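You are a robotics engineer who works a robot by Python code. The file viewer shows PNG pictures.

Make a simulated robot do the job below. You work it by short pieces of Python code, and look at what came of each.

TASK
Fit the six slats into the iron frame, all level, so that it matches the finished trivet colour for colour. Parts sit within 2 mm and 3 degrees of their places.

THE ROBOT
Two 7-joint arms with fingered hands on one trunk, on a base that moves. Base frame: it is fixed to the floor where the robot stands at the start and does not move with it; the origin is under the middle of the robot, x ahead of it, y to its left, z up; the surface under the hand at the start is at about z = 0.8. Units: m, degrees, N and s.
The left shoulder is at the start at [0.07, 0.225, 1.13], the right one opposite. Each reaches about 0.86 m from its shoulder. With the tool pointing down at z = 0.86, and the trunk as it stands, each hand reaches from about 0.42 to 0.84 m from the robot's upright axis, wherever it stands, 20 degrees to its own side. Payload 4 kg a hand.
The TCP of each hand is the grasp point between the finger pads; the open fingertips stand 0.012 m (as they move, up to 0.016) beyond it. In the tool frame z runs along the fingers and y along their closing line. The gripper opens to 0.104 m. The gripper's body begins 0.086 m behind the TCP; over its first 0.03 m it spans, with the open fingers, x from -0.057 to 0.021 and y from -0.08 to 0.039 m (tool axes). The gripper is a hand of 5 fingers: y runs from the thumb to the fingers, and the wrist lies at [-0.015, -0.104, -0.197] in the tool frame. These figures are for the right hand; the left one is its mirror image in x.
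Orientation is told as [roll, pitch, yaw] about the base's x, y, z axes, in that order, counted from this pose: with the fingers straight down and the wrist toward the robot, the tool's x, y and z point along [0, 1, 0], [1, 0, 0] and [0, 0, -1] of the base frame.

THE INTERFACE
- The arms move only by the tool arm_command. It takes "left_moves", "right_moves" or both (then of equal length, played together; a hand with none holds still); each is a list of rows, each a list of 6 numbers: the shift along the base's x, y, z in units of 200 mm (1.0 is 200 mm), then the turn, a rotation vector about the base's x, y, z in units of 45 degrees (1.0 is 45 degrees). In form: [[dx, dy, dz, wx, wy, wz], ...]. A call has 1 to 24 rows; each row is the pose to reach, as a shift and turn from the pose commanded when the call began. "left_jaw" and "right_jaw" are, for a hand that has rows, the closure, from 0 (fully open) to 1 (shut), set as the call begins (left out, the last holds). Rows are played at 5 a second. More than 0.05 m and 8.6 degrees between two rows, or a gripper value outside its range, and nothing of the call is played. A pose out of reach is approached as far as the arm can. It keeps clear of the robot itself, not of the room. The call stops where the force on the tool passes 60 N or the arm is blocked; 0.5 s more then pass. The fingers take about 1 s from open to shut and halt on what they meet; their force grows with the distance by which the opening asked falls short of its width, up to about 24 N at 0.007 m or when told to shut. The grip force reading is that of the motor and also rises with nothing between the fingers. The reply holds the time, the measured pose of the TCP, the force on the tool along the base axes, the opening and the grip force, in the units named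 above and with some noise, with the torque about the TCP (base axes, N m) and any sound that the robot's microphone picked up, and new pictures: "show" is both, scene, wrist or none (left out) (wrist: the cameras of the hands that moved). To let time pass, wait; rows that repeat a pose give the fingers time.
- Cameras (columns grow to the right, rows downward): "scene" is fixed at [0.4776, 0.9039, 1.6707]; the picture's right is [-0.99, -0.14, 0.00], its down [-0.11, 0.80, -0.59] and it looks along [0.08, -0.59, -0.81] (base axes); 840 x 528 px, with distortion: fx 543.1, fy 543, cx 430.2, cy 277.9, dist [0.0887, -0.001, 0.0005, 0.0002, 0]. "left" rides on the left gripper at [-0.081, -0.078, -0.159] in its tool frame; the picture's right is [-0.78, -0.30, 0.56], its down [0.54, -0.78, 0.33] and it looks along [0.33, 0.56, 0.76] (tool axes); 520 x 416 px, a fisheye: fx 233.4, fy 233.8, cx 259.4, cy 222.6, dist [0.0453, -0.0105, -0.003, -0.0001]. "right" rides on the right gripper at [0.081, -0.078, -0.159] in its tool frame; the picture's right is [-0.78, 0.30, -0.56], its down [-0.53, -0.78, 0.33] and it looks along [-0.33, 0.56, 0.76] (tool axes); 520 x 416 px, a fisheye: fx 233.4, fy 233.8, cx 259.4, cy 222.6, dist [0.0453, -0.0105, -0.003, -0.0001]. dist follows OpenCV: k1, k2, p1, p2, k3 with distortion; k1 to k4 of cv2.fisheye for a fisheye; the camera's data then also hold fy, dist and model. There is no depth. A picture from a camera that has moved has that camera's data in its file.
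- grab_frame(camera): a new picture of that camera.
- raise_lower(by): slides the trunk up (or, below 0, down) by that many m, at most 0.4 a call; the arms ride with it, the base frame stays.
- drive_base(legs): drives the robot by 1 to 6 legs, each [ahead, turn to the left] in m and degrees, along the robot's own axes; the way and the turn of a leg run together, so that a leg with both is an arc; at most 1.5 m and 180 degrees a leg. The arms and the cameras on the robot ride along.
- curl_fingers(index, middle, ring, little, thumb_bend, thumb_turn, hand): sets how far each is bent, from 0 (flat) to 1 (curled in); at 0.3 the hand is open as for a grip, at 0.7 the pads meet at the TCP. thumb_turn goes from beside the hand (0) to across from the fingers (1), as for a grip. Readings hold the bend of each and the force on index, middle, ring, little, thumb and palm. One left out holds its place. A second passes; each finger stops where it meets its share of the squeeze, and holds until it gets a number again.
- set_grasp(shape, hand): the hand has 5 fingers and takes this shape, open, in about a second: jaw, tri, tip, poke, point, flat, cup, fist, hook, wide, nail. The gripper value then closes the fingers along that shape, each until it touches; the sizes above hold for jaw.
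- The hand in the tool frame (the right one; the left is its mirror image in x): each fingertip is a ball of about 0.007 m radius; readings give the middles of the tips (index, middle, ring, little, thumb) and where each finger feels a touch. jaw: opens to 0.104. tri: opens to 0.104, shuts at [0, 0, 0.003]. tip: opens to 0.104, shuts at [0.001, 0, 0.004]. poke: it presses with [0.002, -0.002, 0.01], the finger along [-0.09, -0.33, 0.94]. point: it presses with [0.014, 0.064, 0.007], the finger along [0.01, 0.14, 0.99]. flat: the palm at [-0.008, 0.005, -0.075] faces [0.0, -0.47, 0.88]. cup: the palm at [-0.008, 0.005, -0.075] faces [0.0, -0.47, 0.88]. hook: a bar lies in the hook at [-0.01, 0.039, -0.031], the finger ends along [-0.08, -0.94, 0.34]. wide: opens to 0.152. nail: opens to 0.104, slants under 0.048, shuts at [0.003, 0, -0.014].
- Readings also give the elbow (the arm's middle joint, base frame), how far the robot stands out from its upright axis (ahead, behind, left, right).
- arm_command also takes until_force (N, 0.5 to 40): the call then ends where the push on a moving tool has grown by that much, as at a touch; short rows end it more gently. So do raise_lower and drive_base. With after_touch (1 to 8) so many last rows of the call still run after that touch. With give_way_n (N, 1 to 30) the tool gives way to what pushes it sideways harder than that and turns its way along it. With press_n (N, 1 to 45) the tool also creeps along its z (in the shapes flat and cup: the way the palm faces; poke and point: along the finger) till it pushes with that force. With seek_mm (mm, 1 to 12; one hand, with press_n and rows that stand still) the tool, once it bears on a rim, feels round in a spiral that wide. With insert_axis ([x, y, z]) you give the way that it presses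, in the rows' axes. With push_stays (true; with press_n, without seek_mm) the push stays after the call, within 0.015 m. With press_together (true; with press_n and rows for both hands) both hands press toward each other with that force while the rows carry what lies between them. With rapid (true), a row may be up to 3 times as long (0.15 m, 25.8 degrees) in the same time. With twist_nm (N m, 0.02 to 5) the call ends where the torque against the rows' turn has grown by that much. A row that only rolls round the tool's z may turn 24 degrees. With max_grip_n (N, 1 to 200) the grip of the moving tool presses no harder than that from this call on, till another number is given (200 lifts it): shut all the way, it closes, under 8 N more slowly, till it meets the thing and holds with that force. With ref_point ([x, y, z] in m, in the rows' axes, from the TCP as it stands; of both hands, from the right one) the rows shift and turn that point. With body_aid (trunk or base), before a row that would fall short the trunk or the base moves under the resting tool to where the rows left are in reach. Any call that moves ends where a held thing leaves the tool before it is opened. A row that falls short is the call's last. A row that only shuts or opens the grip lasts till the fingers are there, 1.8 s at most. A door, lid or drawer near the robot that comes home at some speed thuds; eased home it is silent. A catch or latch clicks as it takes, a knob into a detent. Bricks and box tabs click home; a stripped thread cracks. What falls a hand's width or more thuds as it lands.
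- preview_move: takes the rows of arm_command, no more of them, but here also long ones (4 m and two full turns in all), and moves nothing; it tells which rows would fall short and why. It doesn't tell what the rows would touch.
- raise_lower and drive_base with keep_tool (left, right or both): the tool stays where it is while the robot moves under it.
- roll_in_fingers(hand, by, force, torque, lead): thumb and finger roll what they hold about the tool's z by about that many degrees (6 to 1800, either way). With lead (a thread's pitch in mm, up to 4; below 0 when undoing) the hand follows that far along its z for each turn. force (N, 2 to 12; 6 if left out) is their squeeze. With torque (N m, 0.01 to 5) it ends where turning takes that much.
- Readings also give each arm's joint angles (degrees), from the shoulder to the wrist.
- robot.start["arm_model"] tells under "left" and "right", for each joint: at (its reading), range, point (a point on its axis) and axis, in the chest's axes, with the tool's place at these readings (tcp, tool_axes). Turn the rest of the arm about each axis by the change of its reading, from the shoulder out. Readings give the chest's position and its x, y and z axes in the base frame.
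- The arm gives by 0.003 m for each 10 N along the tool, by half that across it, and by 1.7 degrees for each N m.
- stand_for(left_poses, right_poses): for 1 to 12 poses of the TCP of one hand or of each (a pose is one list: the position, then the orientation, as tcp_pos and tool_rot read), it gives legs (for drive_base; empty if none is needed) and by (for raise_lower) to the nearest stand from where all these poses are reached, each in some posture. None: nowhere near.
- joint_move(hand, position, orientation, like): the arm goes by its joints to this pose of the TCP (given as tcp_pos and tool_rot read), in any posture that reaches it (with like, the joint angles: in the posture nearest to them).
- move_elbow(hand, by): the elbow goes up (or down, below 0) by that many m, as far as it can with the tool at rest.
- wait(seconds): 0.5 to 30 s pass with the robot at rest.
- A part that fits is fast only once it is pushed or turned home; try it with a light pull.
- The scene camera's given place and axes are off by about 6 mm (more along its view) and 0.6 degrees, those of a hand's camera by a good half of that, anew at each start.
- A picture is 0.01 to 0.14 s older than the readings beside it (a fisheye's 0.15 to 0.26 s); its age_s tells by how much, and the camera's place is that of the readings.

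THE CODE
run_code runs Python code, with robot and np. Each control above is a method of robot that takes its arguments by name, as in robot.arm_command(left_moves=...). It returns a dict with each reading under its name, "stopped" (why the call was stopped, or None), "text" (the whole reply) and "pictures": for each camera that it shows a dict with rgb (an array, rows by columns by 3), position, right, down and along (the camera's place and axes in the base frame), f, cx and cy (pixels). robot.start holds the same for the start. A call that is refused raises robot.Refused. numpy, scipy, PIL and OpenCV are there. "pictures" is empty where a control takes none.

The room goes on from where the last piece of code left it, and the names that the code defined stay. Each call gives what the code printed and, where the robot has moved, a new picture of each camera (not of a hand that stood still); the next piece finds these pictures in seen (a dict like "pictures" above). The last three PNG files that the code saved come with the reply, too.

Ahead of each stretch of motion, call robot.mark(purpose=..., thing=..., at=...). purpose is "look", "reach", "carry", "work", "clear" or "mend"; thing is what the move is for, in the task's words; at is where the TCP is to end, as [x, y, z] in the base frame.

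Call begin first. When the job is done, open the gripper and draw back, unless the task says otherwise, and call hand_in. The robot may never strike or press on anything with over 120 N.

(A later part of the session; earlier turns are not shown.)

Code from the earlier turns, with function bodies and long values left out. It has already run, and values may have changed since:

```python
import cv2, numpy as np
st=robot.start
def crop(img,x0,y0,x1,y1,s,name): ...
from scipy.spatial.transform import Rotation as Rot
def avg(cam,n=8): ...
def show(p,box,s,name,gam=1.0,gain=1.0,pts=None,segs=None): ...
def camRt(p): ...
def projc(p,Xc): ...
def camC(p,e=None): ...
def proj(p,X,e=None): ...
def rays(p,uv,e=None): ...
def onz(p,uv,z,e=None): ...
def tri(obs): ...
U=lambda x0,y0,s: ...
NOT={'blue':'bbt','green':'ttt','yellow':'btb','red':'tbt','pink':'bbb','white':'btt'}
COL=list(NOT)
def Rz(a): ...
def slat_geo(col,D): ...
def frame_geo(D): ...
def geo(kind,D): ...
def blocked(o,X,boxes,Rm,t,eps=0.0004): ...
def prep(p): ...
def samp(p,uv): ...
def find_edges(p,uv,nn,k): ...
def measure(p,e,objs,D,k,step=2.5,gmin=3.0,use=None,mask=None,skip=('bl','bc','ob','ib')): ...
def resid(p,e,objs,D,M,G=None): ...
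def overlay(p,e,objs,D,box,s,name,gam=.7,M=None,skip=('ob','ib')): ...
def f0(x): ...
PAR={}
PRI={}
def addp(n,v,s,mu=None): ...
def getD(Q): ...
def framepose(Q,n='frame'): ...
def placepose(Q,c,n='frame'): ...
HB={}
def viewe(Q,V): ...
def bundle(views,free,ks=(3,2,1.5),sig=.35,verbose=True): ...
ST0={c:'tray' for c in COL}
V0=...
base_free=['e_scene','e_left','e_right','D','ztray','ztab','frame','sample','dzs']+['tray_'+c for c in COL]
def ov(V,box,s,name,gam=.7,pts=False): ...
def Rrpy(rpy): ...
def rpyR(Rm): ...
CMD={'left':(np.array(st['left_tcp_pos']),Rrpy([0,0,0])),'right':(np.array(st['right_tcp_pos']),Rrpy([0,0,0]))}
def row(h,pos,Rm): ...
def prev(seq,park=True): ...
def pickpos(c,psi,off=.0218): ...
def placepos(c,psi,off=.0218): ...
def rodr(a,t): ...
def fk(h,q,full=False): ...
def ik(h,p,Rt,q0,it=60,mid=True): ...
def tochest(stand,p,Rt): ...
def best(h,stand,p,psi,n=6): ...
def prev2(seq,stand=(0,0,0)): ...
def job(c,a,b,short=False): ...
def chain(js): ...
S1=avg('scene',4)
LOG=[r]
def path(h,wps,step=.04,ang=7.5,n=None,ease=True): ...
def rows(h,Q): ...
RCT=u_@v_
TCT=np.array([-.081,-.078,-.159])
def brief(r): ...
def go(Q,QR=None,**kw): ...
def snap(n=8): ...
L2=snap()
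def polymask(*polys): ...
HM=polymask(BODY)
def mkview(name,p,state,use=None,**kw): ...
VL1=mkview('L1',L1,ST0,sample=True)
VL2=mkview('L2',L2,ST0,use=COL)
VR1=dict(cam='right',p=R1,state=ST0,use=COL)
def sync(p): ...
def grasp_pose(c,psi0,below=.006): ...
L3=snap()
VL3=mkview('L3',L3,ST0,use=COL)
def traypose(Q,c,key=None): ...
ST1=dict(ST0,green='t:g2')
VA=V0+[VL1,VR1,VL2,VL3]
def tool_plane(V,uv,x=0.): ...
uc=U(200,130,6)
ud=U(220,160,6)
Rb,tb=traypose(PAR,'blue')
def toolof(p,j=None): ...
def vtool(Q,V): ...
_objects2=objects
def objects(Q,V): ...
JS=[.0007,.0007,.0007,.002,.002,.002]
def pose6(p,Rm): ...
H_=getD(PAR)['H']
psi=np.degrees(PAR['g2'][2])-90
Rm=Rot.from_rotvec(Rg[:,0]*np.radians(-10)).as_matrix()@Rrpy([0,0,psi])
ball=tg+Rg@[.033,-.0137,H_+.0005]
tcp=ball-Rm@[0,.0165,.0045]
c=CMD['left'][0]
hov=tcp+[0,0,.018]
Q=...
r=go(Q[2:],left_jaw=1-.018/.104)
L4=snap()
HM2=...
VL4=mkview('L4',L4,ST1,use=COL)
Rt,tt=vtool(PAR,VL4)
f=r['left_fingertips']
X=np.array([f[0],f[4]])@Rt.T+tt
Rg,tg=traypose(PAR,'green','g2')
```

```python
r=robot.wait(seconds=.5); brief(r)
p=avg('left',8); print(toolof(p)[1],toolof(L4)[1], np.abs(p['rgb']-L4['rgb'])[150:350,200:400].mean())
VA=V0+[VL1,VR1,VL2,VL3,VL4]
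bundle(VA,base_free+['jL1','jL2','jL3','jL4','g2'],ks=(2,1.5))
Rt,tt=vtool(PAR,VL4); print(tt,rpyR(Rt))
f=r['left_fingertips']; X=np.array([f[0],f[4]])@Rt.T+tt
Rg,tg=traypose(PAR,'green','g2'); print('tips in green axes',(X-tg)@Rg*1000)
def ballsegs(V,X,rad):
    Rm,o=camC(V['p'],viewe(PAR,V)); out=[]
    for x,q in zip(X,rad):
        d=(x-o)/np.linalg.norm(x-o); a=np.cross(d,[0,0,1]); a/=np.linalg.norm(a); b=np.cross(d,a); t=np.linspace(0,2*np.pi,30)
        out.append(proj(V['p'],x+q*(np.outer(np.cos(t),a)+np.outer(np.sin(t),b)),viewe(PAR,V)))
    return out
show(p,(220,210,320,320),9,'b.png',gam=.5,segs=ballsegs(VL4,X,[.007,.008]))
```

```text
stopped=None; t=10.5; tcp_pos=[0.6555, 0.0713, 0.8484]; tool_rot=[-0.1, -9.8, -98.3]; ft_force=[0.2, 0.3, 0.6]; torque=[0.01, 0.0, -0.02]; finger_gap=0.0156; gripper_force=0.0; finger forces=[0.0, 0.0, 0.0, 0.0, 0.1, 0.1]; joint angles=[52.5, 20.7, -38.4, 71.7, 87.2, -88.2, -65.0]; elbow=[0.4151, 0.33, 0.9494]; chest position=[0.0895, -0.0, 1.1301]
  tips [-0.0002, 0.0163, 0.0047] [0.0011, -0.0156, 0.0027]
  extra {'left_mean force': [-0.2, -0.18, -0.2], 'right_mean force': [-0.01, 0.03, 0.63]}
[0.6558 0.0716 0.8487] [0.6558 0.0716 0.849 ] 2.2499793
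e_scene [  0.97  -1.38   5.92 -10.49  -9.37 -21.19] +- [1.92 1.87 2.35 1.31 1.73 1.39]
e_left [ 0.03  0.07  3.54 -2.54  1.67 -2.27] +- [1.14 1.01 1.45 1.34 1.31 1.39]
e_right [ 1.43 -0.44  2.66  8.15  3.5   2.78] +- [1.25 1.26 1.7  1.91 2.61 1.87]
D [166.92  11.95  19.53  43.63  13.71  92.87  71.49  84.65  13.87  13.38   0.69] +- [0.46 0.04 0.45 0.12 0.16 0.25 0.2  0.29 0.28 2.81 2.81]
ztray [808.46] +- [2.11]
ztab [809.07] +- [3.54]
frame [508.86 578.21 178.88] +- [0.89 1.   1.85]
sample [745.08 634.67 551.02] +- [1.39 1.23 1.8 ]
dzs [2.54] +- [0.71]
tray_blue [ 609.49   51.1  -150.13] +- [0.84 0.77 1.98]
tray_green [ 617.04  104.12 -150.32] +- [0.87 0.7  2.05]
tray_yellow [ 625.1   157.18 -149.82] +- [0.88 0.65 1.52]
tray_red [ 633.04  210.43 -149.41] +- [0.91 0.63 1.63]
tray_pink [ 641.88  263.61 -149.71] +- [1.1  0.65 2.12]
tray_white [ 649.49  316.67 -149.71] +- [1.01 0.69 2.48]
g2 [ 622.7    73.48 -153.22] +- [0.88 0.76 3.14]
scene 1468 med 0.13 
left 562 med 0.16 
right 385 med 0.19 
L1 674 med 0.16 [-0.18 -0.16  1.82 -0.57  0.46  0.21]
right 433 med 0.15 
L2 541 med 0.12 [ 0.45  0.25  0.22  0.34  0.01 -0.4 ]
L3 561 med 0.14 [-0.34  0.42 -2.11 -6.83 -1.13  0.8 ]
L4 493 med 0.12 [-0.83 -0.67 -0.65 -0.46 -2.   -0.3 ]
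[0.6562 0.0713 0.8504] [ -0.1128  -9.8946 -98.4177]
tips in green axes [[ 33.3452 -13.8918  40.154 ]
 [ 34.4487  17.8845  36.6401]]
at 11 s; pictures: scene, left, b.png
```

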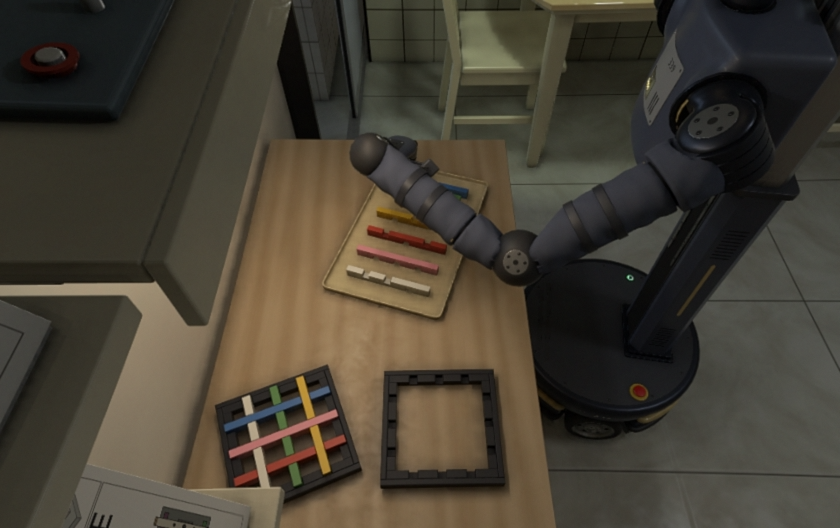

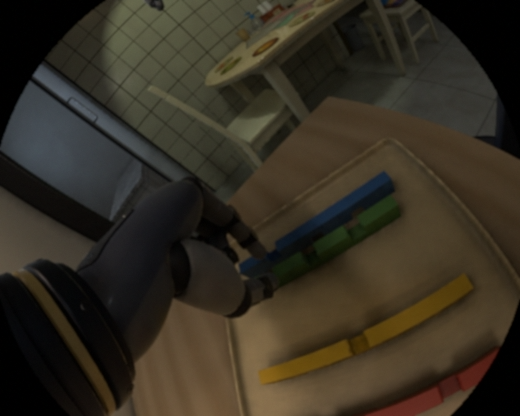

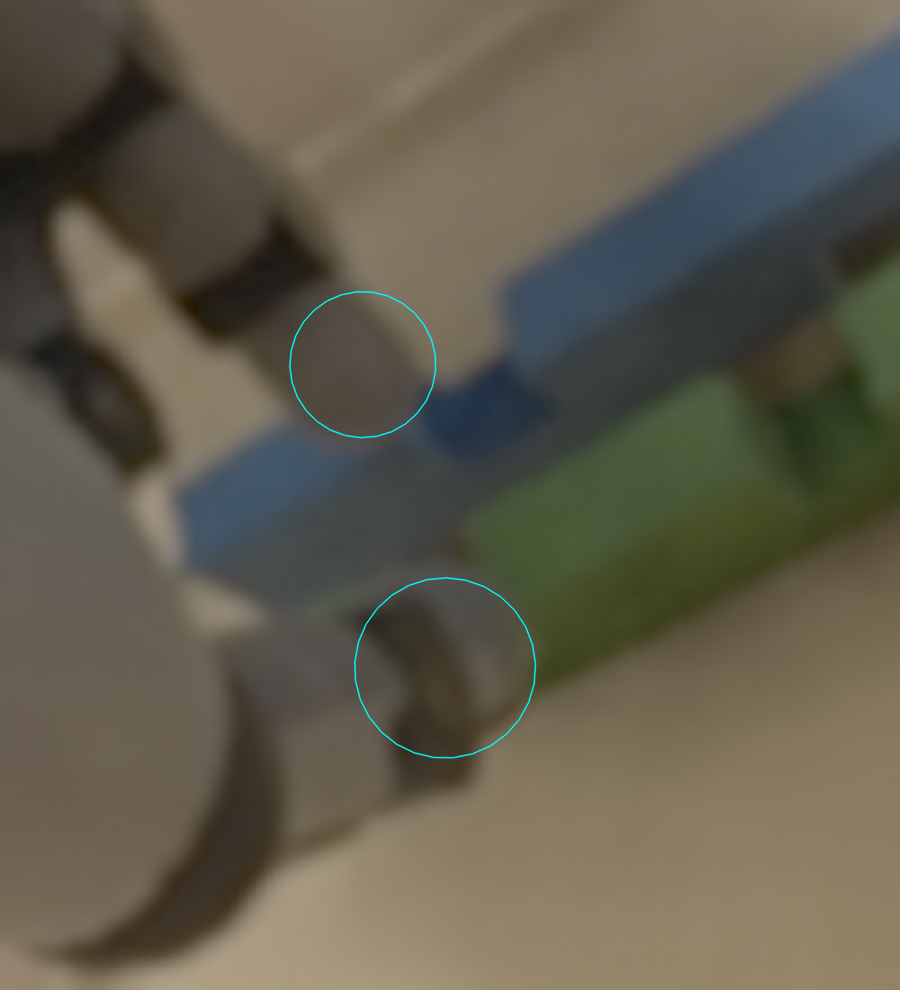

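```python
p['mask']=HM2; VL4['p']=p; L4=p
bundle([VL4],['jL4'],ks=(2,1.5))
Rt,tt=vtool(PAR,VL4); X=np.array([f[0],f[4]])@Rt.T+tt; q=(X-tg)@Rg; print(q*1000)
H_=getD(PAR)['H']; d=Rg@(np.array([.033,-.0137,H_-.0005])-q[0]); print(d)
c=CMD['left'][0]; e=rpyR(CMD['left'][1])
Q=np.array([np.r_[c+d*[1,1,.4],e],np.r_[c+d*[1,1,.75],e],np.r_[c+d,e]])
r=go(Q,until_force=2); print(r['text'][:300])
```

```text
L4 492 med 0.12 [-0.44 -0.82 -0.7  -1.03 -1.94 -0.25]
[[ 32.9907 -13.7187  39.6622]
 [ 34.0657  18.0637  36.1946]]
[ 0.      0.     -0.0206]
stopped=None; t=11.7; tcp_pos=[0.6552, 0.0704, 0.8293]; tool_rot=[-0.1, -9.8, -98.3]; ft_force=[0.1, 0.5, 0.1]; torque=[-0.01, 0.02, 0.02]; finger_gap=0.0173; gripper_force=0.1; finger forces=[0.1, 0.0, 0.0, 0.0, 0.0, 0.0]; joint angles=[51.2, 20.2, -38.8, 70.0, 86.5, -87.0, -67.4]; elbow=[0.4139, 0.3239, 0.945]; chest position=[0.0896, -0.0, 1.1301]
  tips [-0.0002, 0.0163, 0.0047] [0.0, -0.0174, 0.0032]
  extra {"left joints allow a turn about the tool's z of": [100.0, -220.0]}
t: 11.7
left_tcp_pos: [0.6552, 0.0704, 0.8293]
left_tool_rot: [-0.1, -9.8, -98.3]
left_ft_force: [0.1, 0.5, 0.1]
left_torque: [-0.01, 0.02, 0.02]
left_finger_gap: 0.0173
left_gripper_force: 0.1
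left_shape: tip
left_bend: [0.62, 0.93, 0.95, 0.96, 0.63, 1.0]
left_finger forces: [0.1, 0.0, 0.0, 0.0, 0.
at 12 s; pictures: scene, left
```

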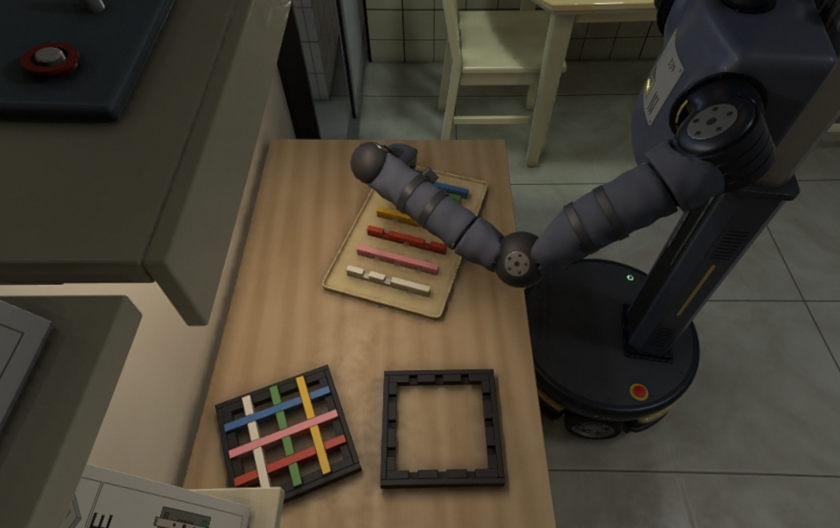

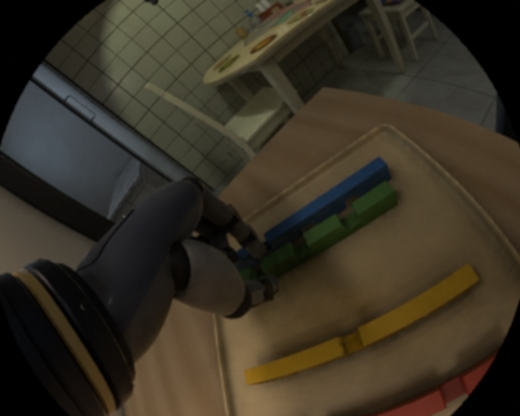

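```python
def here(n=1): return np.array([pose6(*CMD['left'])]*n)
r=go(here(1),left_jaw=1.0,max_grip_n=4)
L5=snap(); show(L5,(200,130,420,330),5,'a.png',gam=.5)
```

```text
stopped=None; t=12.8; tcp_pos=[0.6573, 0.0709, 0.8279]; tool_rot=[-0.1, -9.8, -98.3]; ft_force=[0.5, -0.3, 3.0]; torque=[-0.04, 0.06, -0.03]; finger_gap=0.0052; gripper_force=4.2; finger forces=[5.2, 0.0, 0.0, 0.1, 4.8, 0.0]; joint angles=[51.1, 20.3, -38.7, 70.0, 86.6, -87.0, -67.4]; elbow=[0.411, 0.327, 0.9437]; chest position=[0.0893, -0.0, 1.1301]
  tips [-0.0003, 0.0104, 0.0056] [0.0006, -0.0118, 0.0031]
  extra {'left_mean force': [0.02, -0.01, 0.65], 'left_touch': [[-0.001, 0.0057, 0.0059], None, None, None, [0.0006, -0.0064, 0.0041]], 'right_mean force': [0.04, -0.04, 0.21], "left joints allow a turn about the tool's z of": [100.0, -220.0]}
cam-tool [655.99  71.42 829.19] [ -0.06  -9.79 -98.55]  cmd [655.31  72.05 828.38] [  0.   -10.   -98.82] std [0. 0. 0.]
at 13 s; pictures: scene, left, a.png
```

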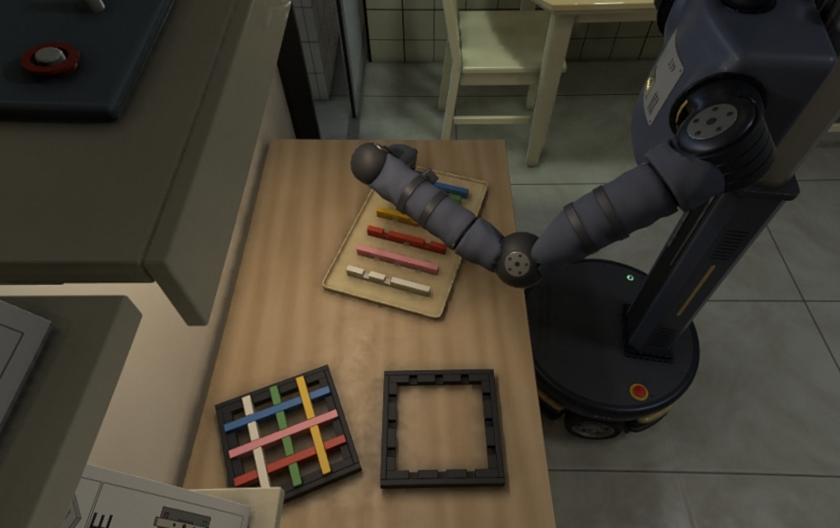

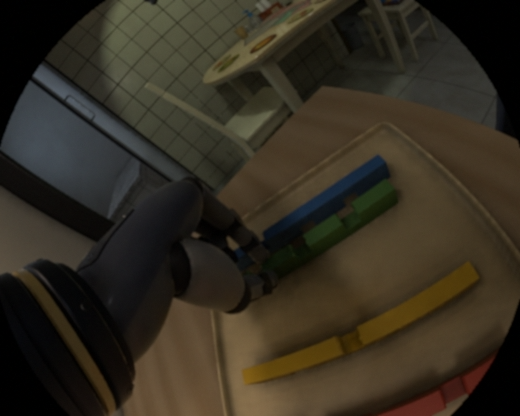

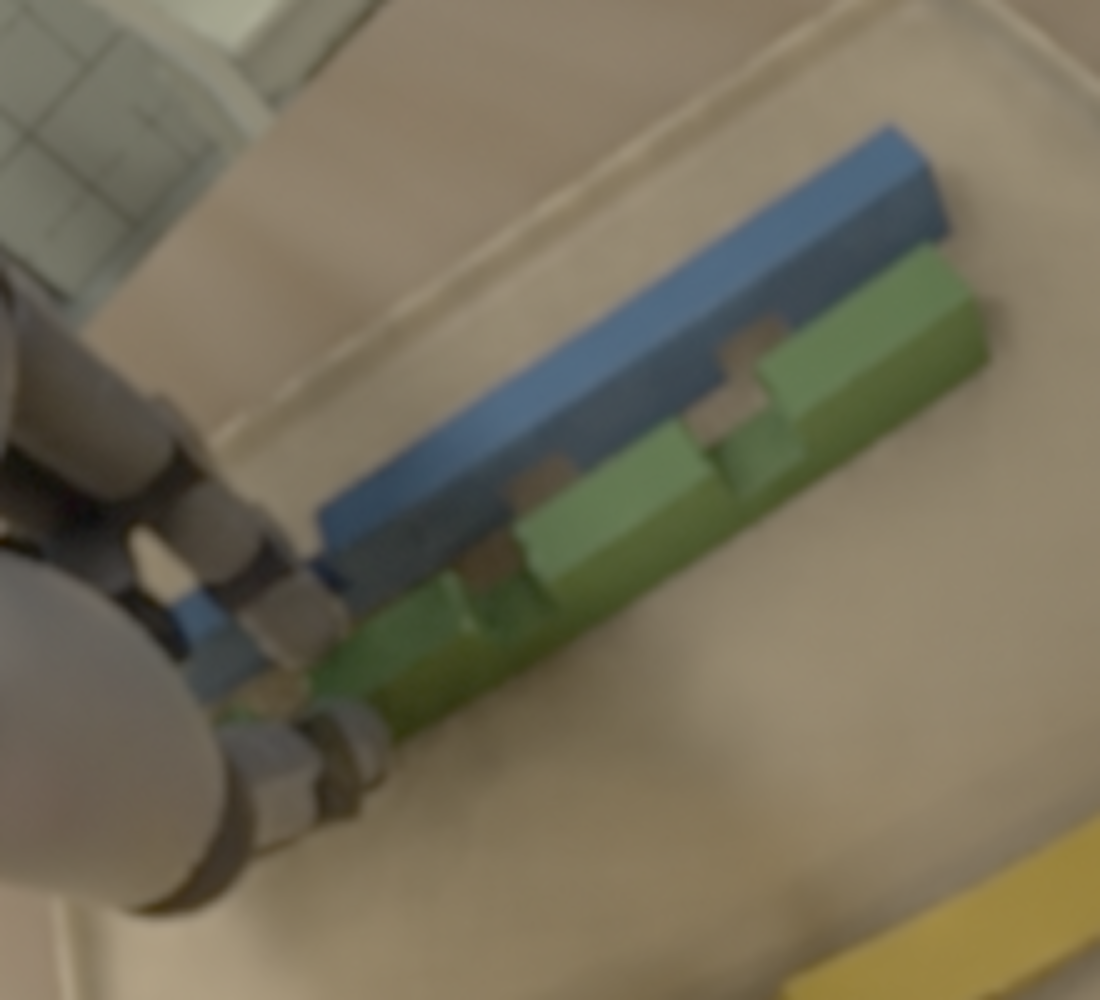

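```python
c=CMD['left'][0]; e=rpyR(CMD['left'][1]); d=Rg@[0,.023,0]
Q=np.array([np.r_[c+d*s+[0,0,.0005],e] for s in(.15,.45,.8,1)])
r=go(Q)
r=go(here(2),left_jaw=1-.030/.104)
r=robot.wait(seconds=.5); brief(r)
L6=snap(); L6['mask']=HM
g=PAR['g2']; addp('g3',[g[0]+d[0]*1.08,g[1]+d[1]*1.08,g[2]],[.02,.02,.1])
ST2=dict(ST0,green='t:g3'); VL6=mkview('L6',L6,ST2,use=COL)
bundle([VL6],['jL6','g3'],ks=(5,3,2,1.5))
ov(VL6,(200,110,480,416),4,'a.png',.55)
```

```text
stopped=None; t=14.0; tcp_pos=[0.6604, 0.093, 0.8296]; tool_rot=[-0.1, -9.9, -98.3]; ft_force=[-0.7, -0.1, 4.0]; torque=[-0.03, 0.0, 0.02]; finger_gap=0.0033; gripper_force=3.5; finger forces=[6.4, 0.0, 0.1, 0.0, 4.9, 0.0]; joint angles=[51.2, 22.0, -37.6, 69.1, 87.7, -88.4, -69.4]; elbow=[0.4109, 0.3392, 0.947]; chest position=[0.0892, -0.0001, 1.1301]
  tips [-0.0003, 0.0104, 0.0056] [0.001, -0.013, 0.0031]
  extra {'left_touch': [[-0.0006, 0.0056, 0.0068], None, None, None, [0.0009, -0.0058, 0.0056]], "left joints allow a turn about the tool's z of": [100.0, -150.0]}
stopped=None; t=15.7; tcp_pos=[0.6587, 0.0936, 0.8282]; tool_rot=[-0.1, -9.8, -98.3]; ft_force=[-0.3, 0.5, 0.4]; torque=[0.02, 0.0, -0.03]; finger_gap=0.0306; gripper_force=0.1; finger forces=[0.1, 0.1, 0.0, 0.0, 0.0, 0.0]; joint angles=[51.2, 22.0, -37.7, 69.1, 87.6, -88.3, -69.5]; elbow=[0.4109, 0.3392, 0.947]; chest position=[0.0896, -0.0, 1.1301]
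  tips [0.0001, 0.0236, 0.0041] [0.0001, -0.0226, 0.0034]
  extra {'left_mean force': [-0.04, -0.04, 0.96], 'right_mean force': [-0.15, -0.22, -0.04], "left joints allow a turn about the tool's z of": [100.0, -150.0]}
stopped=None; t=16.2; tcp_pos=[0.6587, 0.0935, 0.8283]; tool_rot=[-0.1, -9.8, -98.3]; ft_force=[0.5, -0.5, 0.5]; torque=[-0.03, 0.0, 0.01]; finger_gap=0.0306; gripper_force=0.1; finger forces=[0.0, 0.0, 0.0, 0.0, 0.0, 0.0]; joint angles=[51.2, 22.0, -37.7, 69.1, 87.6, -88.3, -69.5]; elbow=[0.4123, 0.3376, 0.9417]; chest position=[0.0896, -0.0, 1.1301]
  tips [0.0001, 0.0236, 0.0041] [0.0001, -0.0226, 0.0034]
  extra {'left_mean force': [0.13, 0.01, 0.17], 'right_mean force': [0.0, 0.1, -0.07]}
cam-tool [658.78  93.4  828.51] [ -0.16  -9.71 -98.58]  cmd [658.82  94.78 828.88] [  0.   -10.   -98.82] std [0. 0. 0.]
g3 [ 626.18  101.18 -176.6 ] +- [0.15 0.1  1.92]
L6 709 med 0.11 [-0.34 -0.26 -1.29 -2.79 -3.22 -1.6 ]
at 16 s; pictures: scene, left, a.png
```

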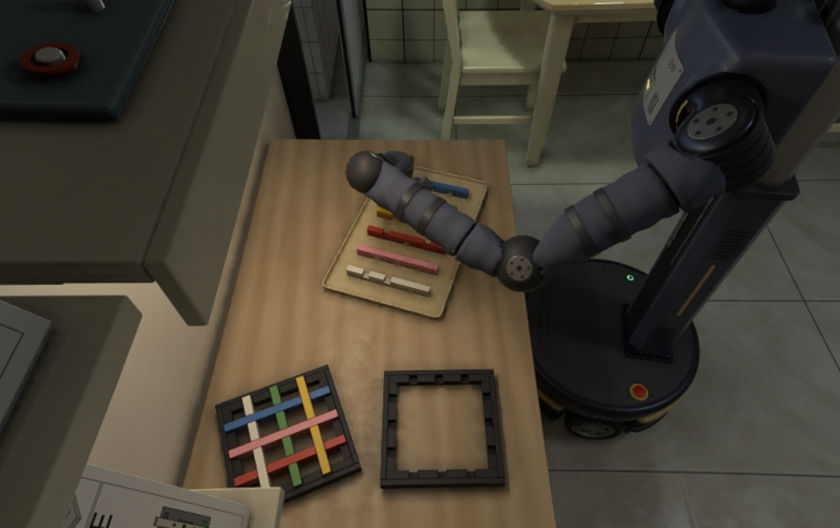

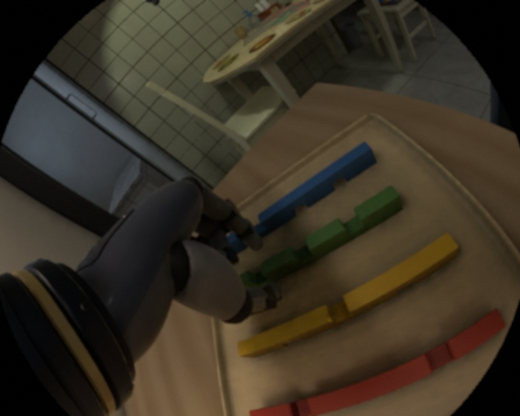

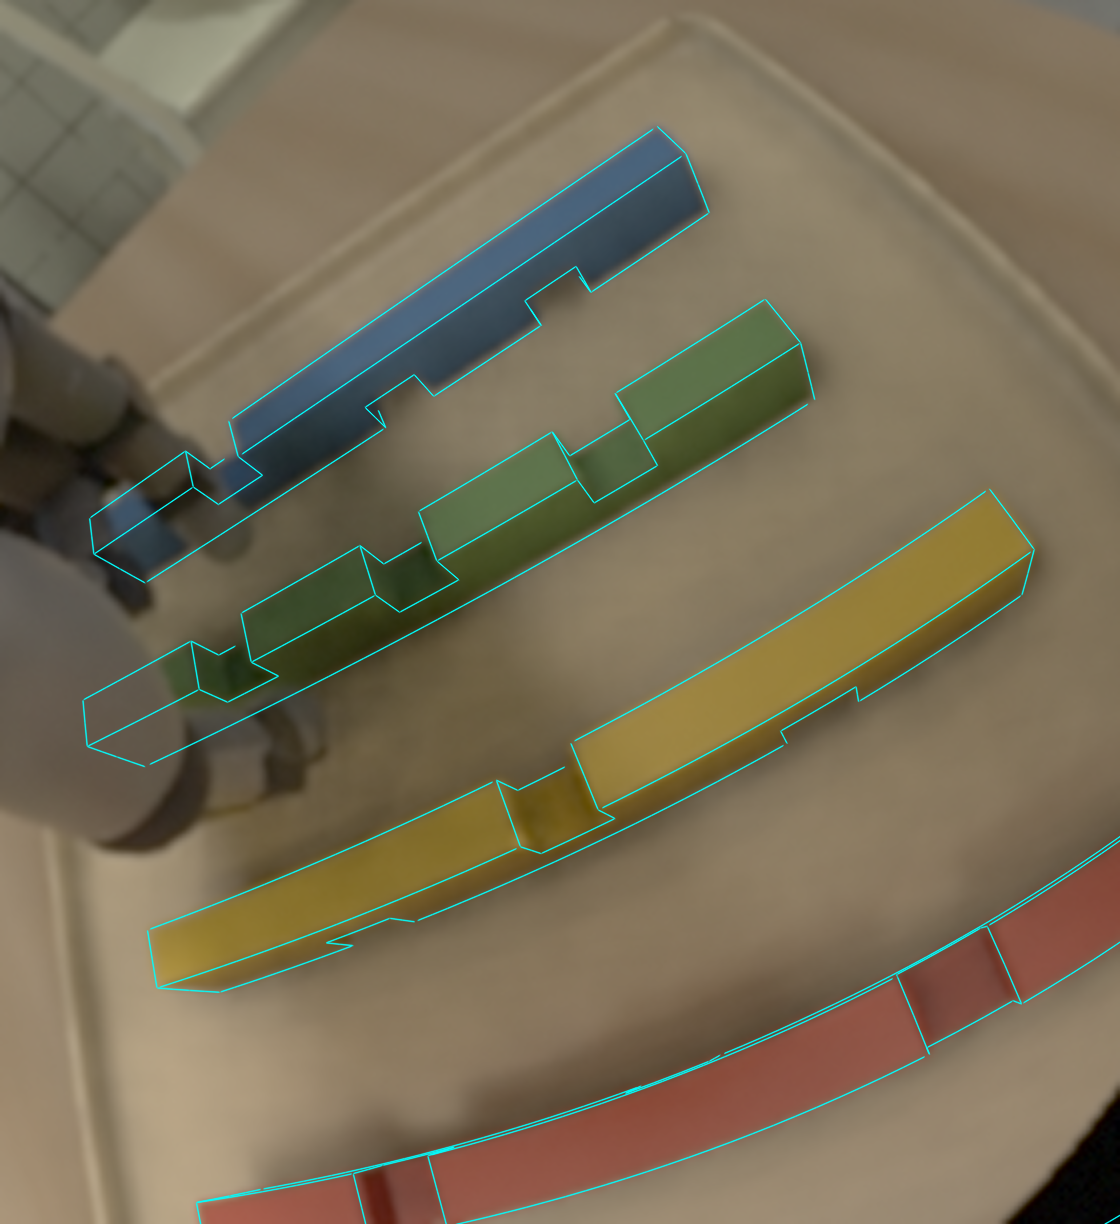

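```python
_measure=measure
def measure(p,e,objs,D,k,**kw):
    kw.setdefault('skip',('bc','ob','ib') if p.get('close') else ('bl','bc','ob','ib'))
    return _measure(p,e,objs,D,k,**kw)
for p in (L2,L3,L4,L6): p['close']=True
PRI['jL1']=(np.zeros(6),np.array(JS)*2)
VA=V0+[VL1,VR1,VL2,VL3,VL4,VL6]
bundle(VA,base_free+['jL1','jL2','jL3','jL4','jL6','g2','g3'],ks=(2,1.5,1.5))
ov(VL6,(220,130,440,350),5,'a.png',.55)
Rt,tt=vtool(PAR,VL6); print(tt,rpyR(Rt))
```

```text
e_scene [  0.38   0.49   4.46  -9.2   -9.31 -21.04] +- [1.89 1.8  2.25 1.27 1.72 1.39]
e_left [-0.41  0.73  3.18 -2.    1.4  -3.01] +- [1.12 0.97 1.39 1.3  1.25 1.33]
e_right [ 1.66 -0.98  1.9   7.78  5.29  2.96] +- [1.23 1.25 1.66 1.9  2.61 1.84]
D [167.23  11.98  18.72  43.67  13.58  93.04  71.62  84.8   13.87  13.35   0.68] +- [0.43 0.04 0.1  0.11 0.11 0.23 0.19 0.28 0.28 2.81 2.81]
ztray [808.61] +- [1.97]
ztab [808.38] +- [3.49]
frame [509.26 579.08 178.9 ] +- [0.85 0.93 1.84]
sample [745.87 635.6  551.05] +- [1.31 1.16 1.79]
dzs [3.29] +- [0.58]
tray_blue [ 609.92   50.49 -150.31] +- [0.77 0.73 1.86]
tray_green [ 617.74  103.75 -151.28] +- [0.81 0.66 1.92]
tray_yellow [ 625.79  157.12 -150.57] +- [0.81 0.62 1.49]
tray_red [ 633.97  210.43 -150.71] +- [0.84 0.61 1.55]
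tray_pink [ 642.26  263.83 -150.42] +- [1.05 0.63 2.13]
tray_white [ 650.28  316.99 -150.1 ] +- [0.94 0.67 2.49]
g2 [ 623.18   73.5  -146.96] +- [0.81 0.71 2.4 ]
g3 [ 626.85  100.89 -176.32] +- [0.81 0.67 2.27]
scene 1470 med 0.13 
left 561 med 0.15 
right 383 med 0.18 
L1 674 med 0.16 [-1.29 -0.57  2.78 -0.91  2.76  0.52]
right 432 med 0.15 
L2 728 med 0.16 [ 0.27  0.16  0.58  0.81  0.58 -0.06]
L3 719 med 0.17 [-0.1   0.68 -1.76 -4.24 -2.25  1.68]
L4 647 med 0.16 [-0.51 -0.75 -0.22  0.19 -1.14 -0.12]
L6 954 med 0.13 [-0.21  0.16 -0.69 -0.19 -3.3  -1.41]
[0.6593 0.0938 0.8293] [ -0.0776  -9.8318 -98.4429]
at 16 s; pictures: a.png
```

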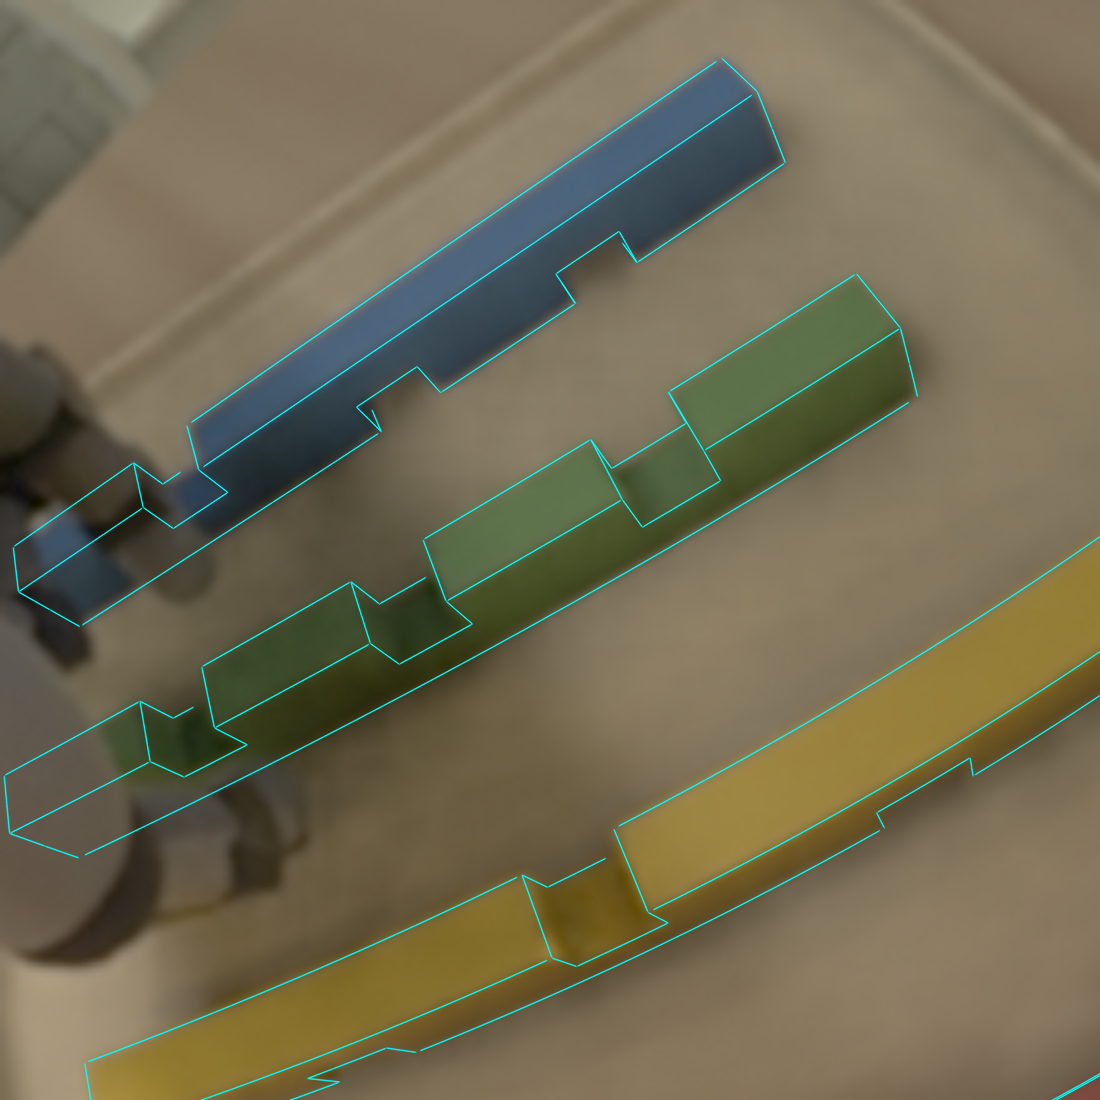

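```python
BALL=np.array([.0002,-.0008,.0043]); TILT=-6.
def grasp_pose(c,psi0,key=None,below=.0055):
    Ro,to=traypose(PAR,c,key); a=np.degrees(PAR[key or 'tray_'+c][2]); psi=a-90 if psi0<0 else a+90
    Dd=getD(PAR); Rm=Rrpy([0,TILT,psi]); b=to+Rm[:,0]*Dd['P']/2+[0,0,Dd['H']-below]
    return np.r_[b-Rm@BALL,0,TILT,psi]
def resync(V):
    Rt,tt=vtool(PAR,V); CMD['left']=(tt,Rt)
resync(VL6)
gp=grasp_pose('green',-99,'g3'); print(gp)
robot.mark(purpose='reach',thing='green slat',at=[float(v) for v in gp[:3]])
c=pose6(*CMD['left'])
r=go(np.array([c+(gp-c)*s for s in(.5,1)]),until_force=3)
if r['stopped'] is None:
    r=go(here(1),left_jaw=1.0,max_grip_n=12)
```

```text
[   0.6481    0.0968    0.8262    0.       -6.     -100.1021]
stopped=None; t=17.2; tcp_pos=[0.6487, 0.097, 0.825]; tool_rot=[0.1, -6.1, -100.2]; ft_force=[-0.7, 0.4, 0.0]; torque=[0.0, 0.01, -0.03]; finger_gap=0.0306; gripper_force=0.1; finger forces=[0.1, 0.0, 0.0, 0.0, 0.0, 0.0]; joint angles=[50.9, 23.0, -39.4, 72.6, 85.6, -89.3, -68.0]; elbow=[0.4076, 0.3415, 0.9456]; chest position=[0.0895, 0.0001, 1.1301]
  tips [0.0001, 0.0236, 0.0041] [0.0001, -0.0226, 0.0034]
  extra {"left joints allow a turn about the tool's z of": [110.0, -140.0]}
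stopped=None; t=18.9; tcp_pos=[0.6486, 0.0965, 0.8248]; tool_rot=[0.0, -6.0, -100.2]; ft_force=[0.3, -0.5, -0.2]; torque=[0.0, 0.02, 0.0]; finger_gap=0.0085; gripper_force=12.4; finger forces=[11.1, 0.0, 0.0, 0.0, 11.1, 0.0]; joint angles=[50.9, 23.0, -39.4, 72.6, 85.6, -89.3, -68.0]; elbow=[0.4075, 0.3399, 0.9505]; chest position=[0.0895, -0.0, 1.1301]
  tips [-0.0015, 0.0107, 0.0037] [-0.0004, -0.01, 0.0034]
  extra {'left_mean force': [0.18, 0.11, 0.1], 'left_touch': [[-0.0002, 0.0073, 0.0033], None, None, None, [-0.001, -0.0048, 0.0027]], 'right_mean force': [-0.2, -0.18, 0.02], "left joints allow a turn about the tool's z of": [110.0, -140.0]}
at 19 s; pictures: scene, left
```

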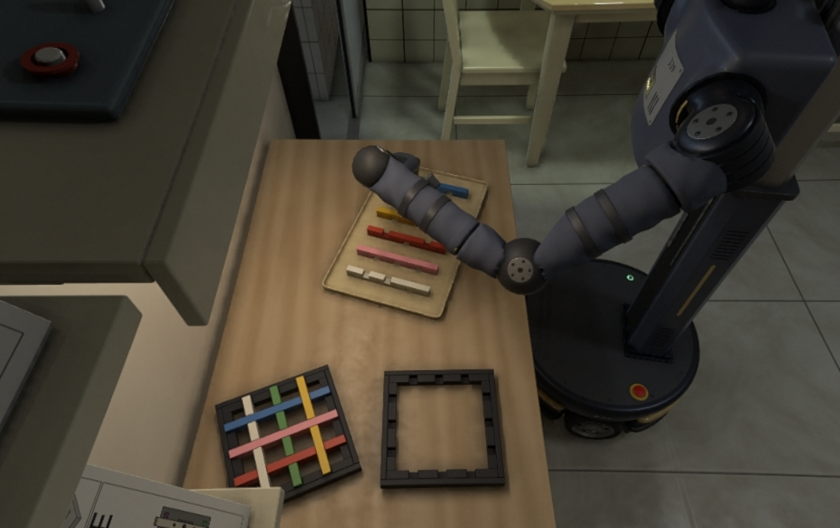

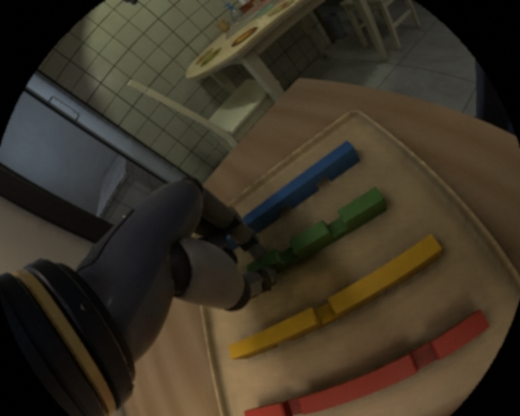

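```python
HM3=polymask([[0,255],[70,250],[160,178],[195,172],[238,200],[272,250],[268,259],[256,262],[252,268],[270,264],[280,274],[277,293],[232,318],[175,302],[140,365],[135,416],[0,416]])
def newhand(name,V,c,key=None):
    Ro,to=traypose(PAR,c,key); Rt,tt=vtool(PAR,V); HB[name]=Rt.T@Ro
    addp(name,np.r_[Rt.T@(to-tt),0,0,0],[.003,.003,.003,.05,.05,.05])
def inhand(name):
    d=PAR[name]; return Rot.from_rotvec(d[3:]).as_matrix()@HB[name],d[:3].copy()
def slatworld(V,name):
    Rt,tt=vtool(PAR,V); Rh,th=inhand(name); return Rt@Rh,tt+Rt@th
L7=snap(); L7['mask']=HM3; L7['close']=True
VL7=mkview('L7',L7,dict(ST0,green='hg0'),use=COL); newhand('hg0',VL7,'green','g3')
bundle([VL7],['jL7','hg0'],ks=(4,2,1.5))
Rs,ts=slatworld(VL7,'hg0'); print(ts,Rot.from_matrix(Rs).as_euler('xyz',degrees=True),traypose(PAR,'green','g3')[1],np.degrees(PAR['g3'][2]))
ov(VL7,(220,130,440,350),5,'a.png',.55)
def tool_for(name,Rs,ts):
    Rh,th=inhand(name); Rt=Rs@Rh.T; return Rt,ts-Rt@th
def target(c,name,psi,dz=0.,fn='frame'):
    Ro,to=placepose(PAR,c,fn); best_=None
    for fl in ((0,1) if NOT[c]==NOT[c][::-1] else (0,)):
        Rt,tt=tool_for(name,Ro@Rz(np.pi*fl),to+[0,0,dz]); q=pose6(tt,Rt); q[5]=psi+(q[5]-psi+180)%360-180
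        if best_ is None or abs(q[5]-psi)<abs(best_[5]-psi): best_=q
    return best_
tp=target('green','hg0',10); print(tp)
```

```text
cam-tool [649.09  97.3  825.45] [   0.09   -6.   -100.31]  cmd [648.09  96.75 826.2 ] [   0.    -6.  -100.1] std [0. 0. 0.]
hg0 [-22.49  -0.65  17.11 -34.27   4.94  19.05] +- [ 0.26  0.48  1.05  7.45 19.13  8.52]
L7 841 med 0.13 [ 0.04 -0.49  0.02 -0.62 -1.   -1.46]
[0.6266 0.0999 0.8085] [ -1.9908  -0.4052 -11.0513] [0.6269 0.1009 0.8086] -10.102138115639896
[ 0.5044  0.6011  0.8294 -0.2871 -4.0339 11.1384]
at 19 s; pictures: a.png
```

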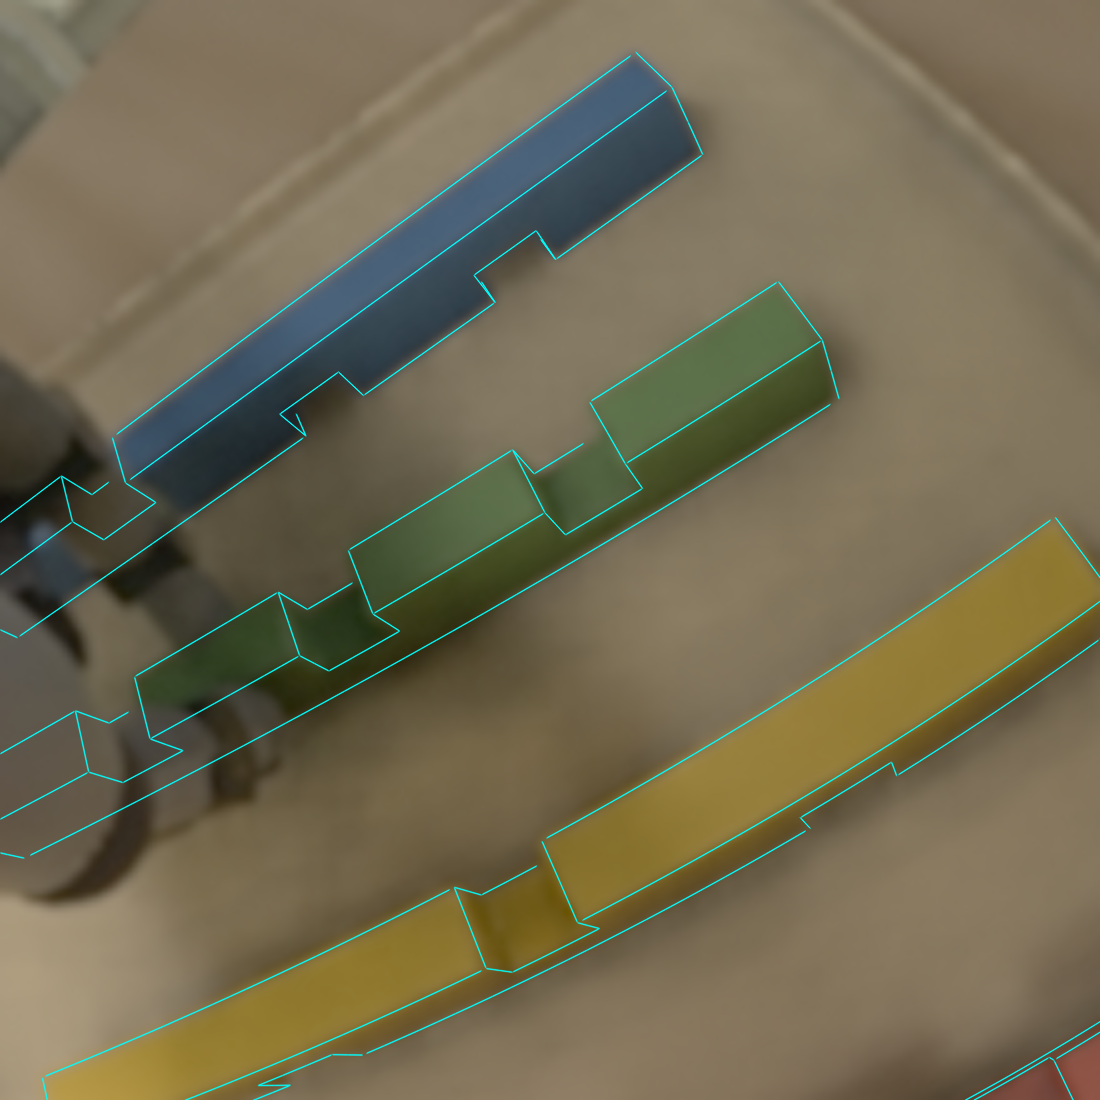

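```python
def carry_path(tp,hover=.026,zc=.895):
    c=pose6(*CMD['left']); c[5]=YAW[0]+(c[5]-YAW[0]+180)%360-180
    h=tp+[0,0,hover,0,0,0]
    def mid(s,z): q=c+(h-c)*s; q[2]=z; return q
    return path('left',[c+[0,0,.028,0,0,0],mid(.12,zc-.012),mid(.5,zc),mid(.92,zc-.012),h],step=.036,ang=7.8)
YAW=[-100]
Q=carry_path(tp); print(len(Q)); print(Q)
pv=robot.preview_move(left_moves=rows('left',Q))['text']; print(pv)
```

```text
17
[[   0.6481    0.0968    0.8476    0.       -6.     -100.1021]
 [   0.6423    0.1172    0.8722   -0.0116   -5.9202  -95.5886]
 [   0.6329    0.1502    0.8819   -0.0304   -5.7915  -88.3073]
 [   0.6231    0.1843    0.8863   -0.0498   -5.6586  -80.7865]
 [   0.6134    0.2186    0.8896   -0.0693   -5.5252  -73.2397]
 [   0.6036    0.2528    0.892    -0.0888   -5.3916  -65.6789]
 [   0.5938    0.2872    0.8938   -0.1084   -5.2578  -58.1085]
 [   0.584     0.3215    0.8948   -0.1279   -5.1239  -50.5321]
 [   0.5743    0.3559    0.895    -0.1475   -4.9899  -42.953 ]
 [   0.5645    0.3902    0.8946   -0.167    -4.856   -35.3741]
 [   0.5547    0.4246    0.8937   -0.1866   -4.722   -27.7971]
 [   0.5449    0.4589    0.8922   -0.2061   -4.5882  -20.2245]
 [   0.5351    0.4932    0.89     -0.2257   -4.4545  -12.6595]
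 [   0.5254    0.5275    0.887    -0.2451   -4.321    -5.1077]
 [   0.5156    0.5616    0.8829   -0.2646   -4.188     2.4203]
 [   0.5074    0.5906    0.8646   -0.2811   -4.0748    8.8254]
 [   0.5044    0.6011    0.8554   -0.2871   -4.0339   11.1384]]
every row is in reach
left fingertips at the last pose, as now bent (base frame): [[0.516, 0.603, 0.851], [0.496, 0.608, 0.907], [0.488, 0.623, 0.914], [0.485, 0.634, 0.92], [0.495, 0.6, 0.851]]
at 19 s; pictures: scene
```

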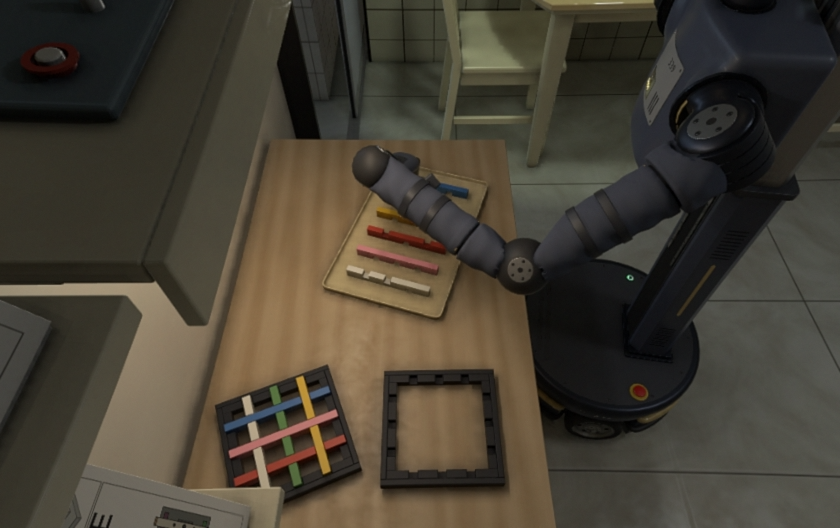

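```python
robot.mark(purpose='carry',thing='green slat',at=[float(v) for v in tp[:3]])
Q=np.r_[[Q[0]*.45+pose6(*CMD['left'])*.55],Q]; Q[1,2]+=.003
r=go(Q); YAW[0]=Q[-1,5]
r=robot.wait(seconds=.5); brief(r)
L8=snap(); S8=avg('scene',8)
show(L8,(150,130,450,416),4,'a.png',gam=.55); show(S8,(360,340,540,510),6,'b.png',gam=.55)
```

```text
stopped=None; t=23.0; tcp_pos=[0.5048, 0.6015, 0.8547]; tool_rot=[-0.2, -3.8, 10.8]; ft_force=[0.5, -0.3, -0.4]; torque=[0.02, -0.01, 0.03]; finger_gap=0.0081; gripper_force=11.9; finger forces=[11.0, 0.1, 0.1, 0.0, 10.9, 0.1]; joint angles=[-25.4, 56.3, 42.6, 100.0, 63.4, -65.2, -2.7]; elbow=[0.0979, 0.5049, 0.9702]; chest position=[0.0894, -0.0, 1.1302]
  tips [-0.0015, 0.0107, 0.0037] [-0.0005, -0.009, 0.0034]
  extra {'left_touch': [[-0.0011, 0.0071, 0.0031], None, None, None, [-0.0008, -0.0054, 0.002]], "left joints allow a turn about the tool's z of": [160.0, -160.0]}
stopped=None; t=23.5; tcp_pos=[0.5051, 0.6014, 0.8548]; tool_rot=[-0.1, -3.8, 10.8]; ft_force=[-0.6, -0.9, -1.1]; torque=[0.02, 0.0, -0.03]; finger_gap=0.0081; gripper_force=11.9; finger forces=[11.0, 0.0, 0.0, 0.1, 11.0, 0.0]; joint angles=[-25.4, 56.3, 42.5, 100.1, 63.4, -65.2, -2.7]; elbow=[0.0979, 0.5049, 0.9702]; chest position=[0.0895, 0.0001, 1.1302]
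  tips [-0.0007, 0.0108, 0.004] [-0.0005, -0.009, 0.0034]
  extra {'left_mean force': [-0.03, 0.02, 0.03], 'left_touch': [[-0.0009, 0.0082, 0.0031], None, None, None, [-0.0012, -0.005, 0.0029]], 'right_mean force': [0.36, 0.08, -0.17]}
cam-tool [505.86 600.82 856.15] [-0.08 -3.95 10.74]  cmd [504.36 601.12 855.35] [-0.29 -4.03 11.14] std [0. 0. 0.]
at 24 s; pictures: scene, left, a.png, b.png
```

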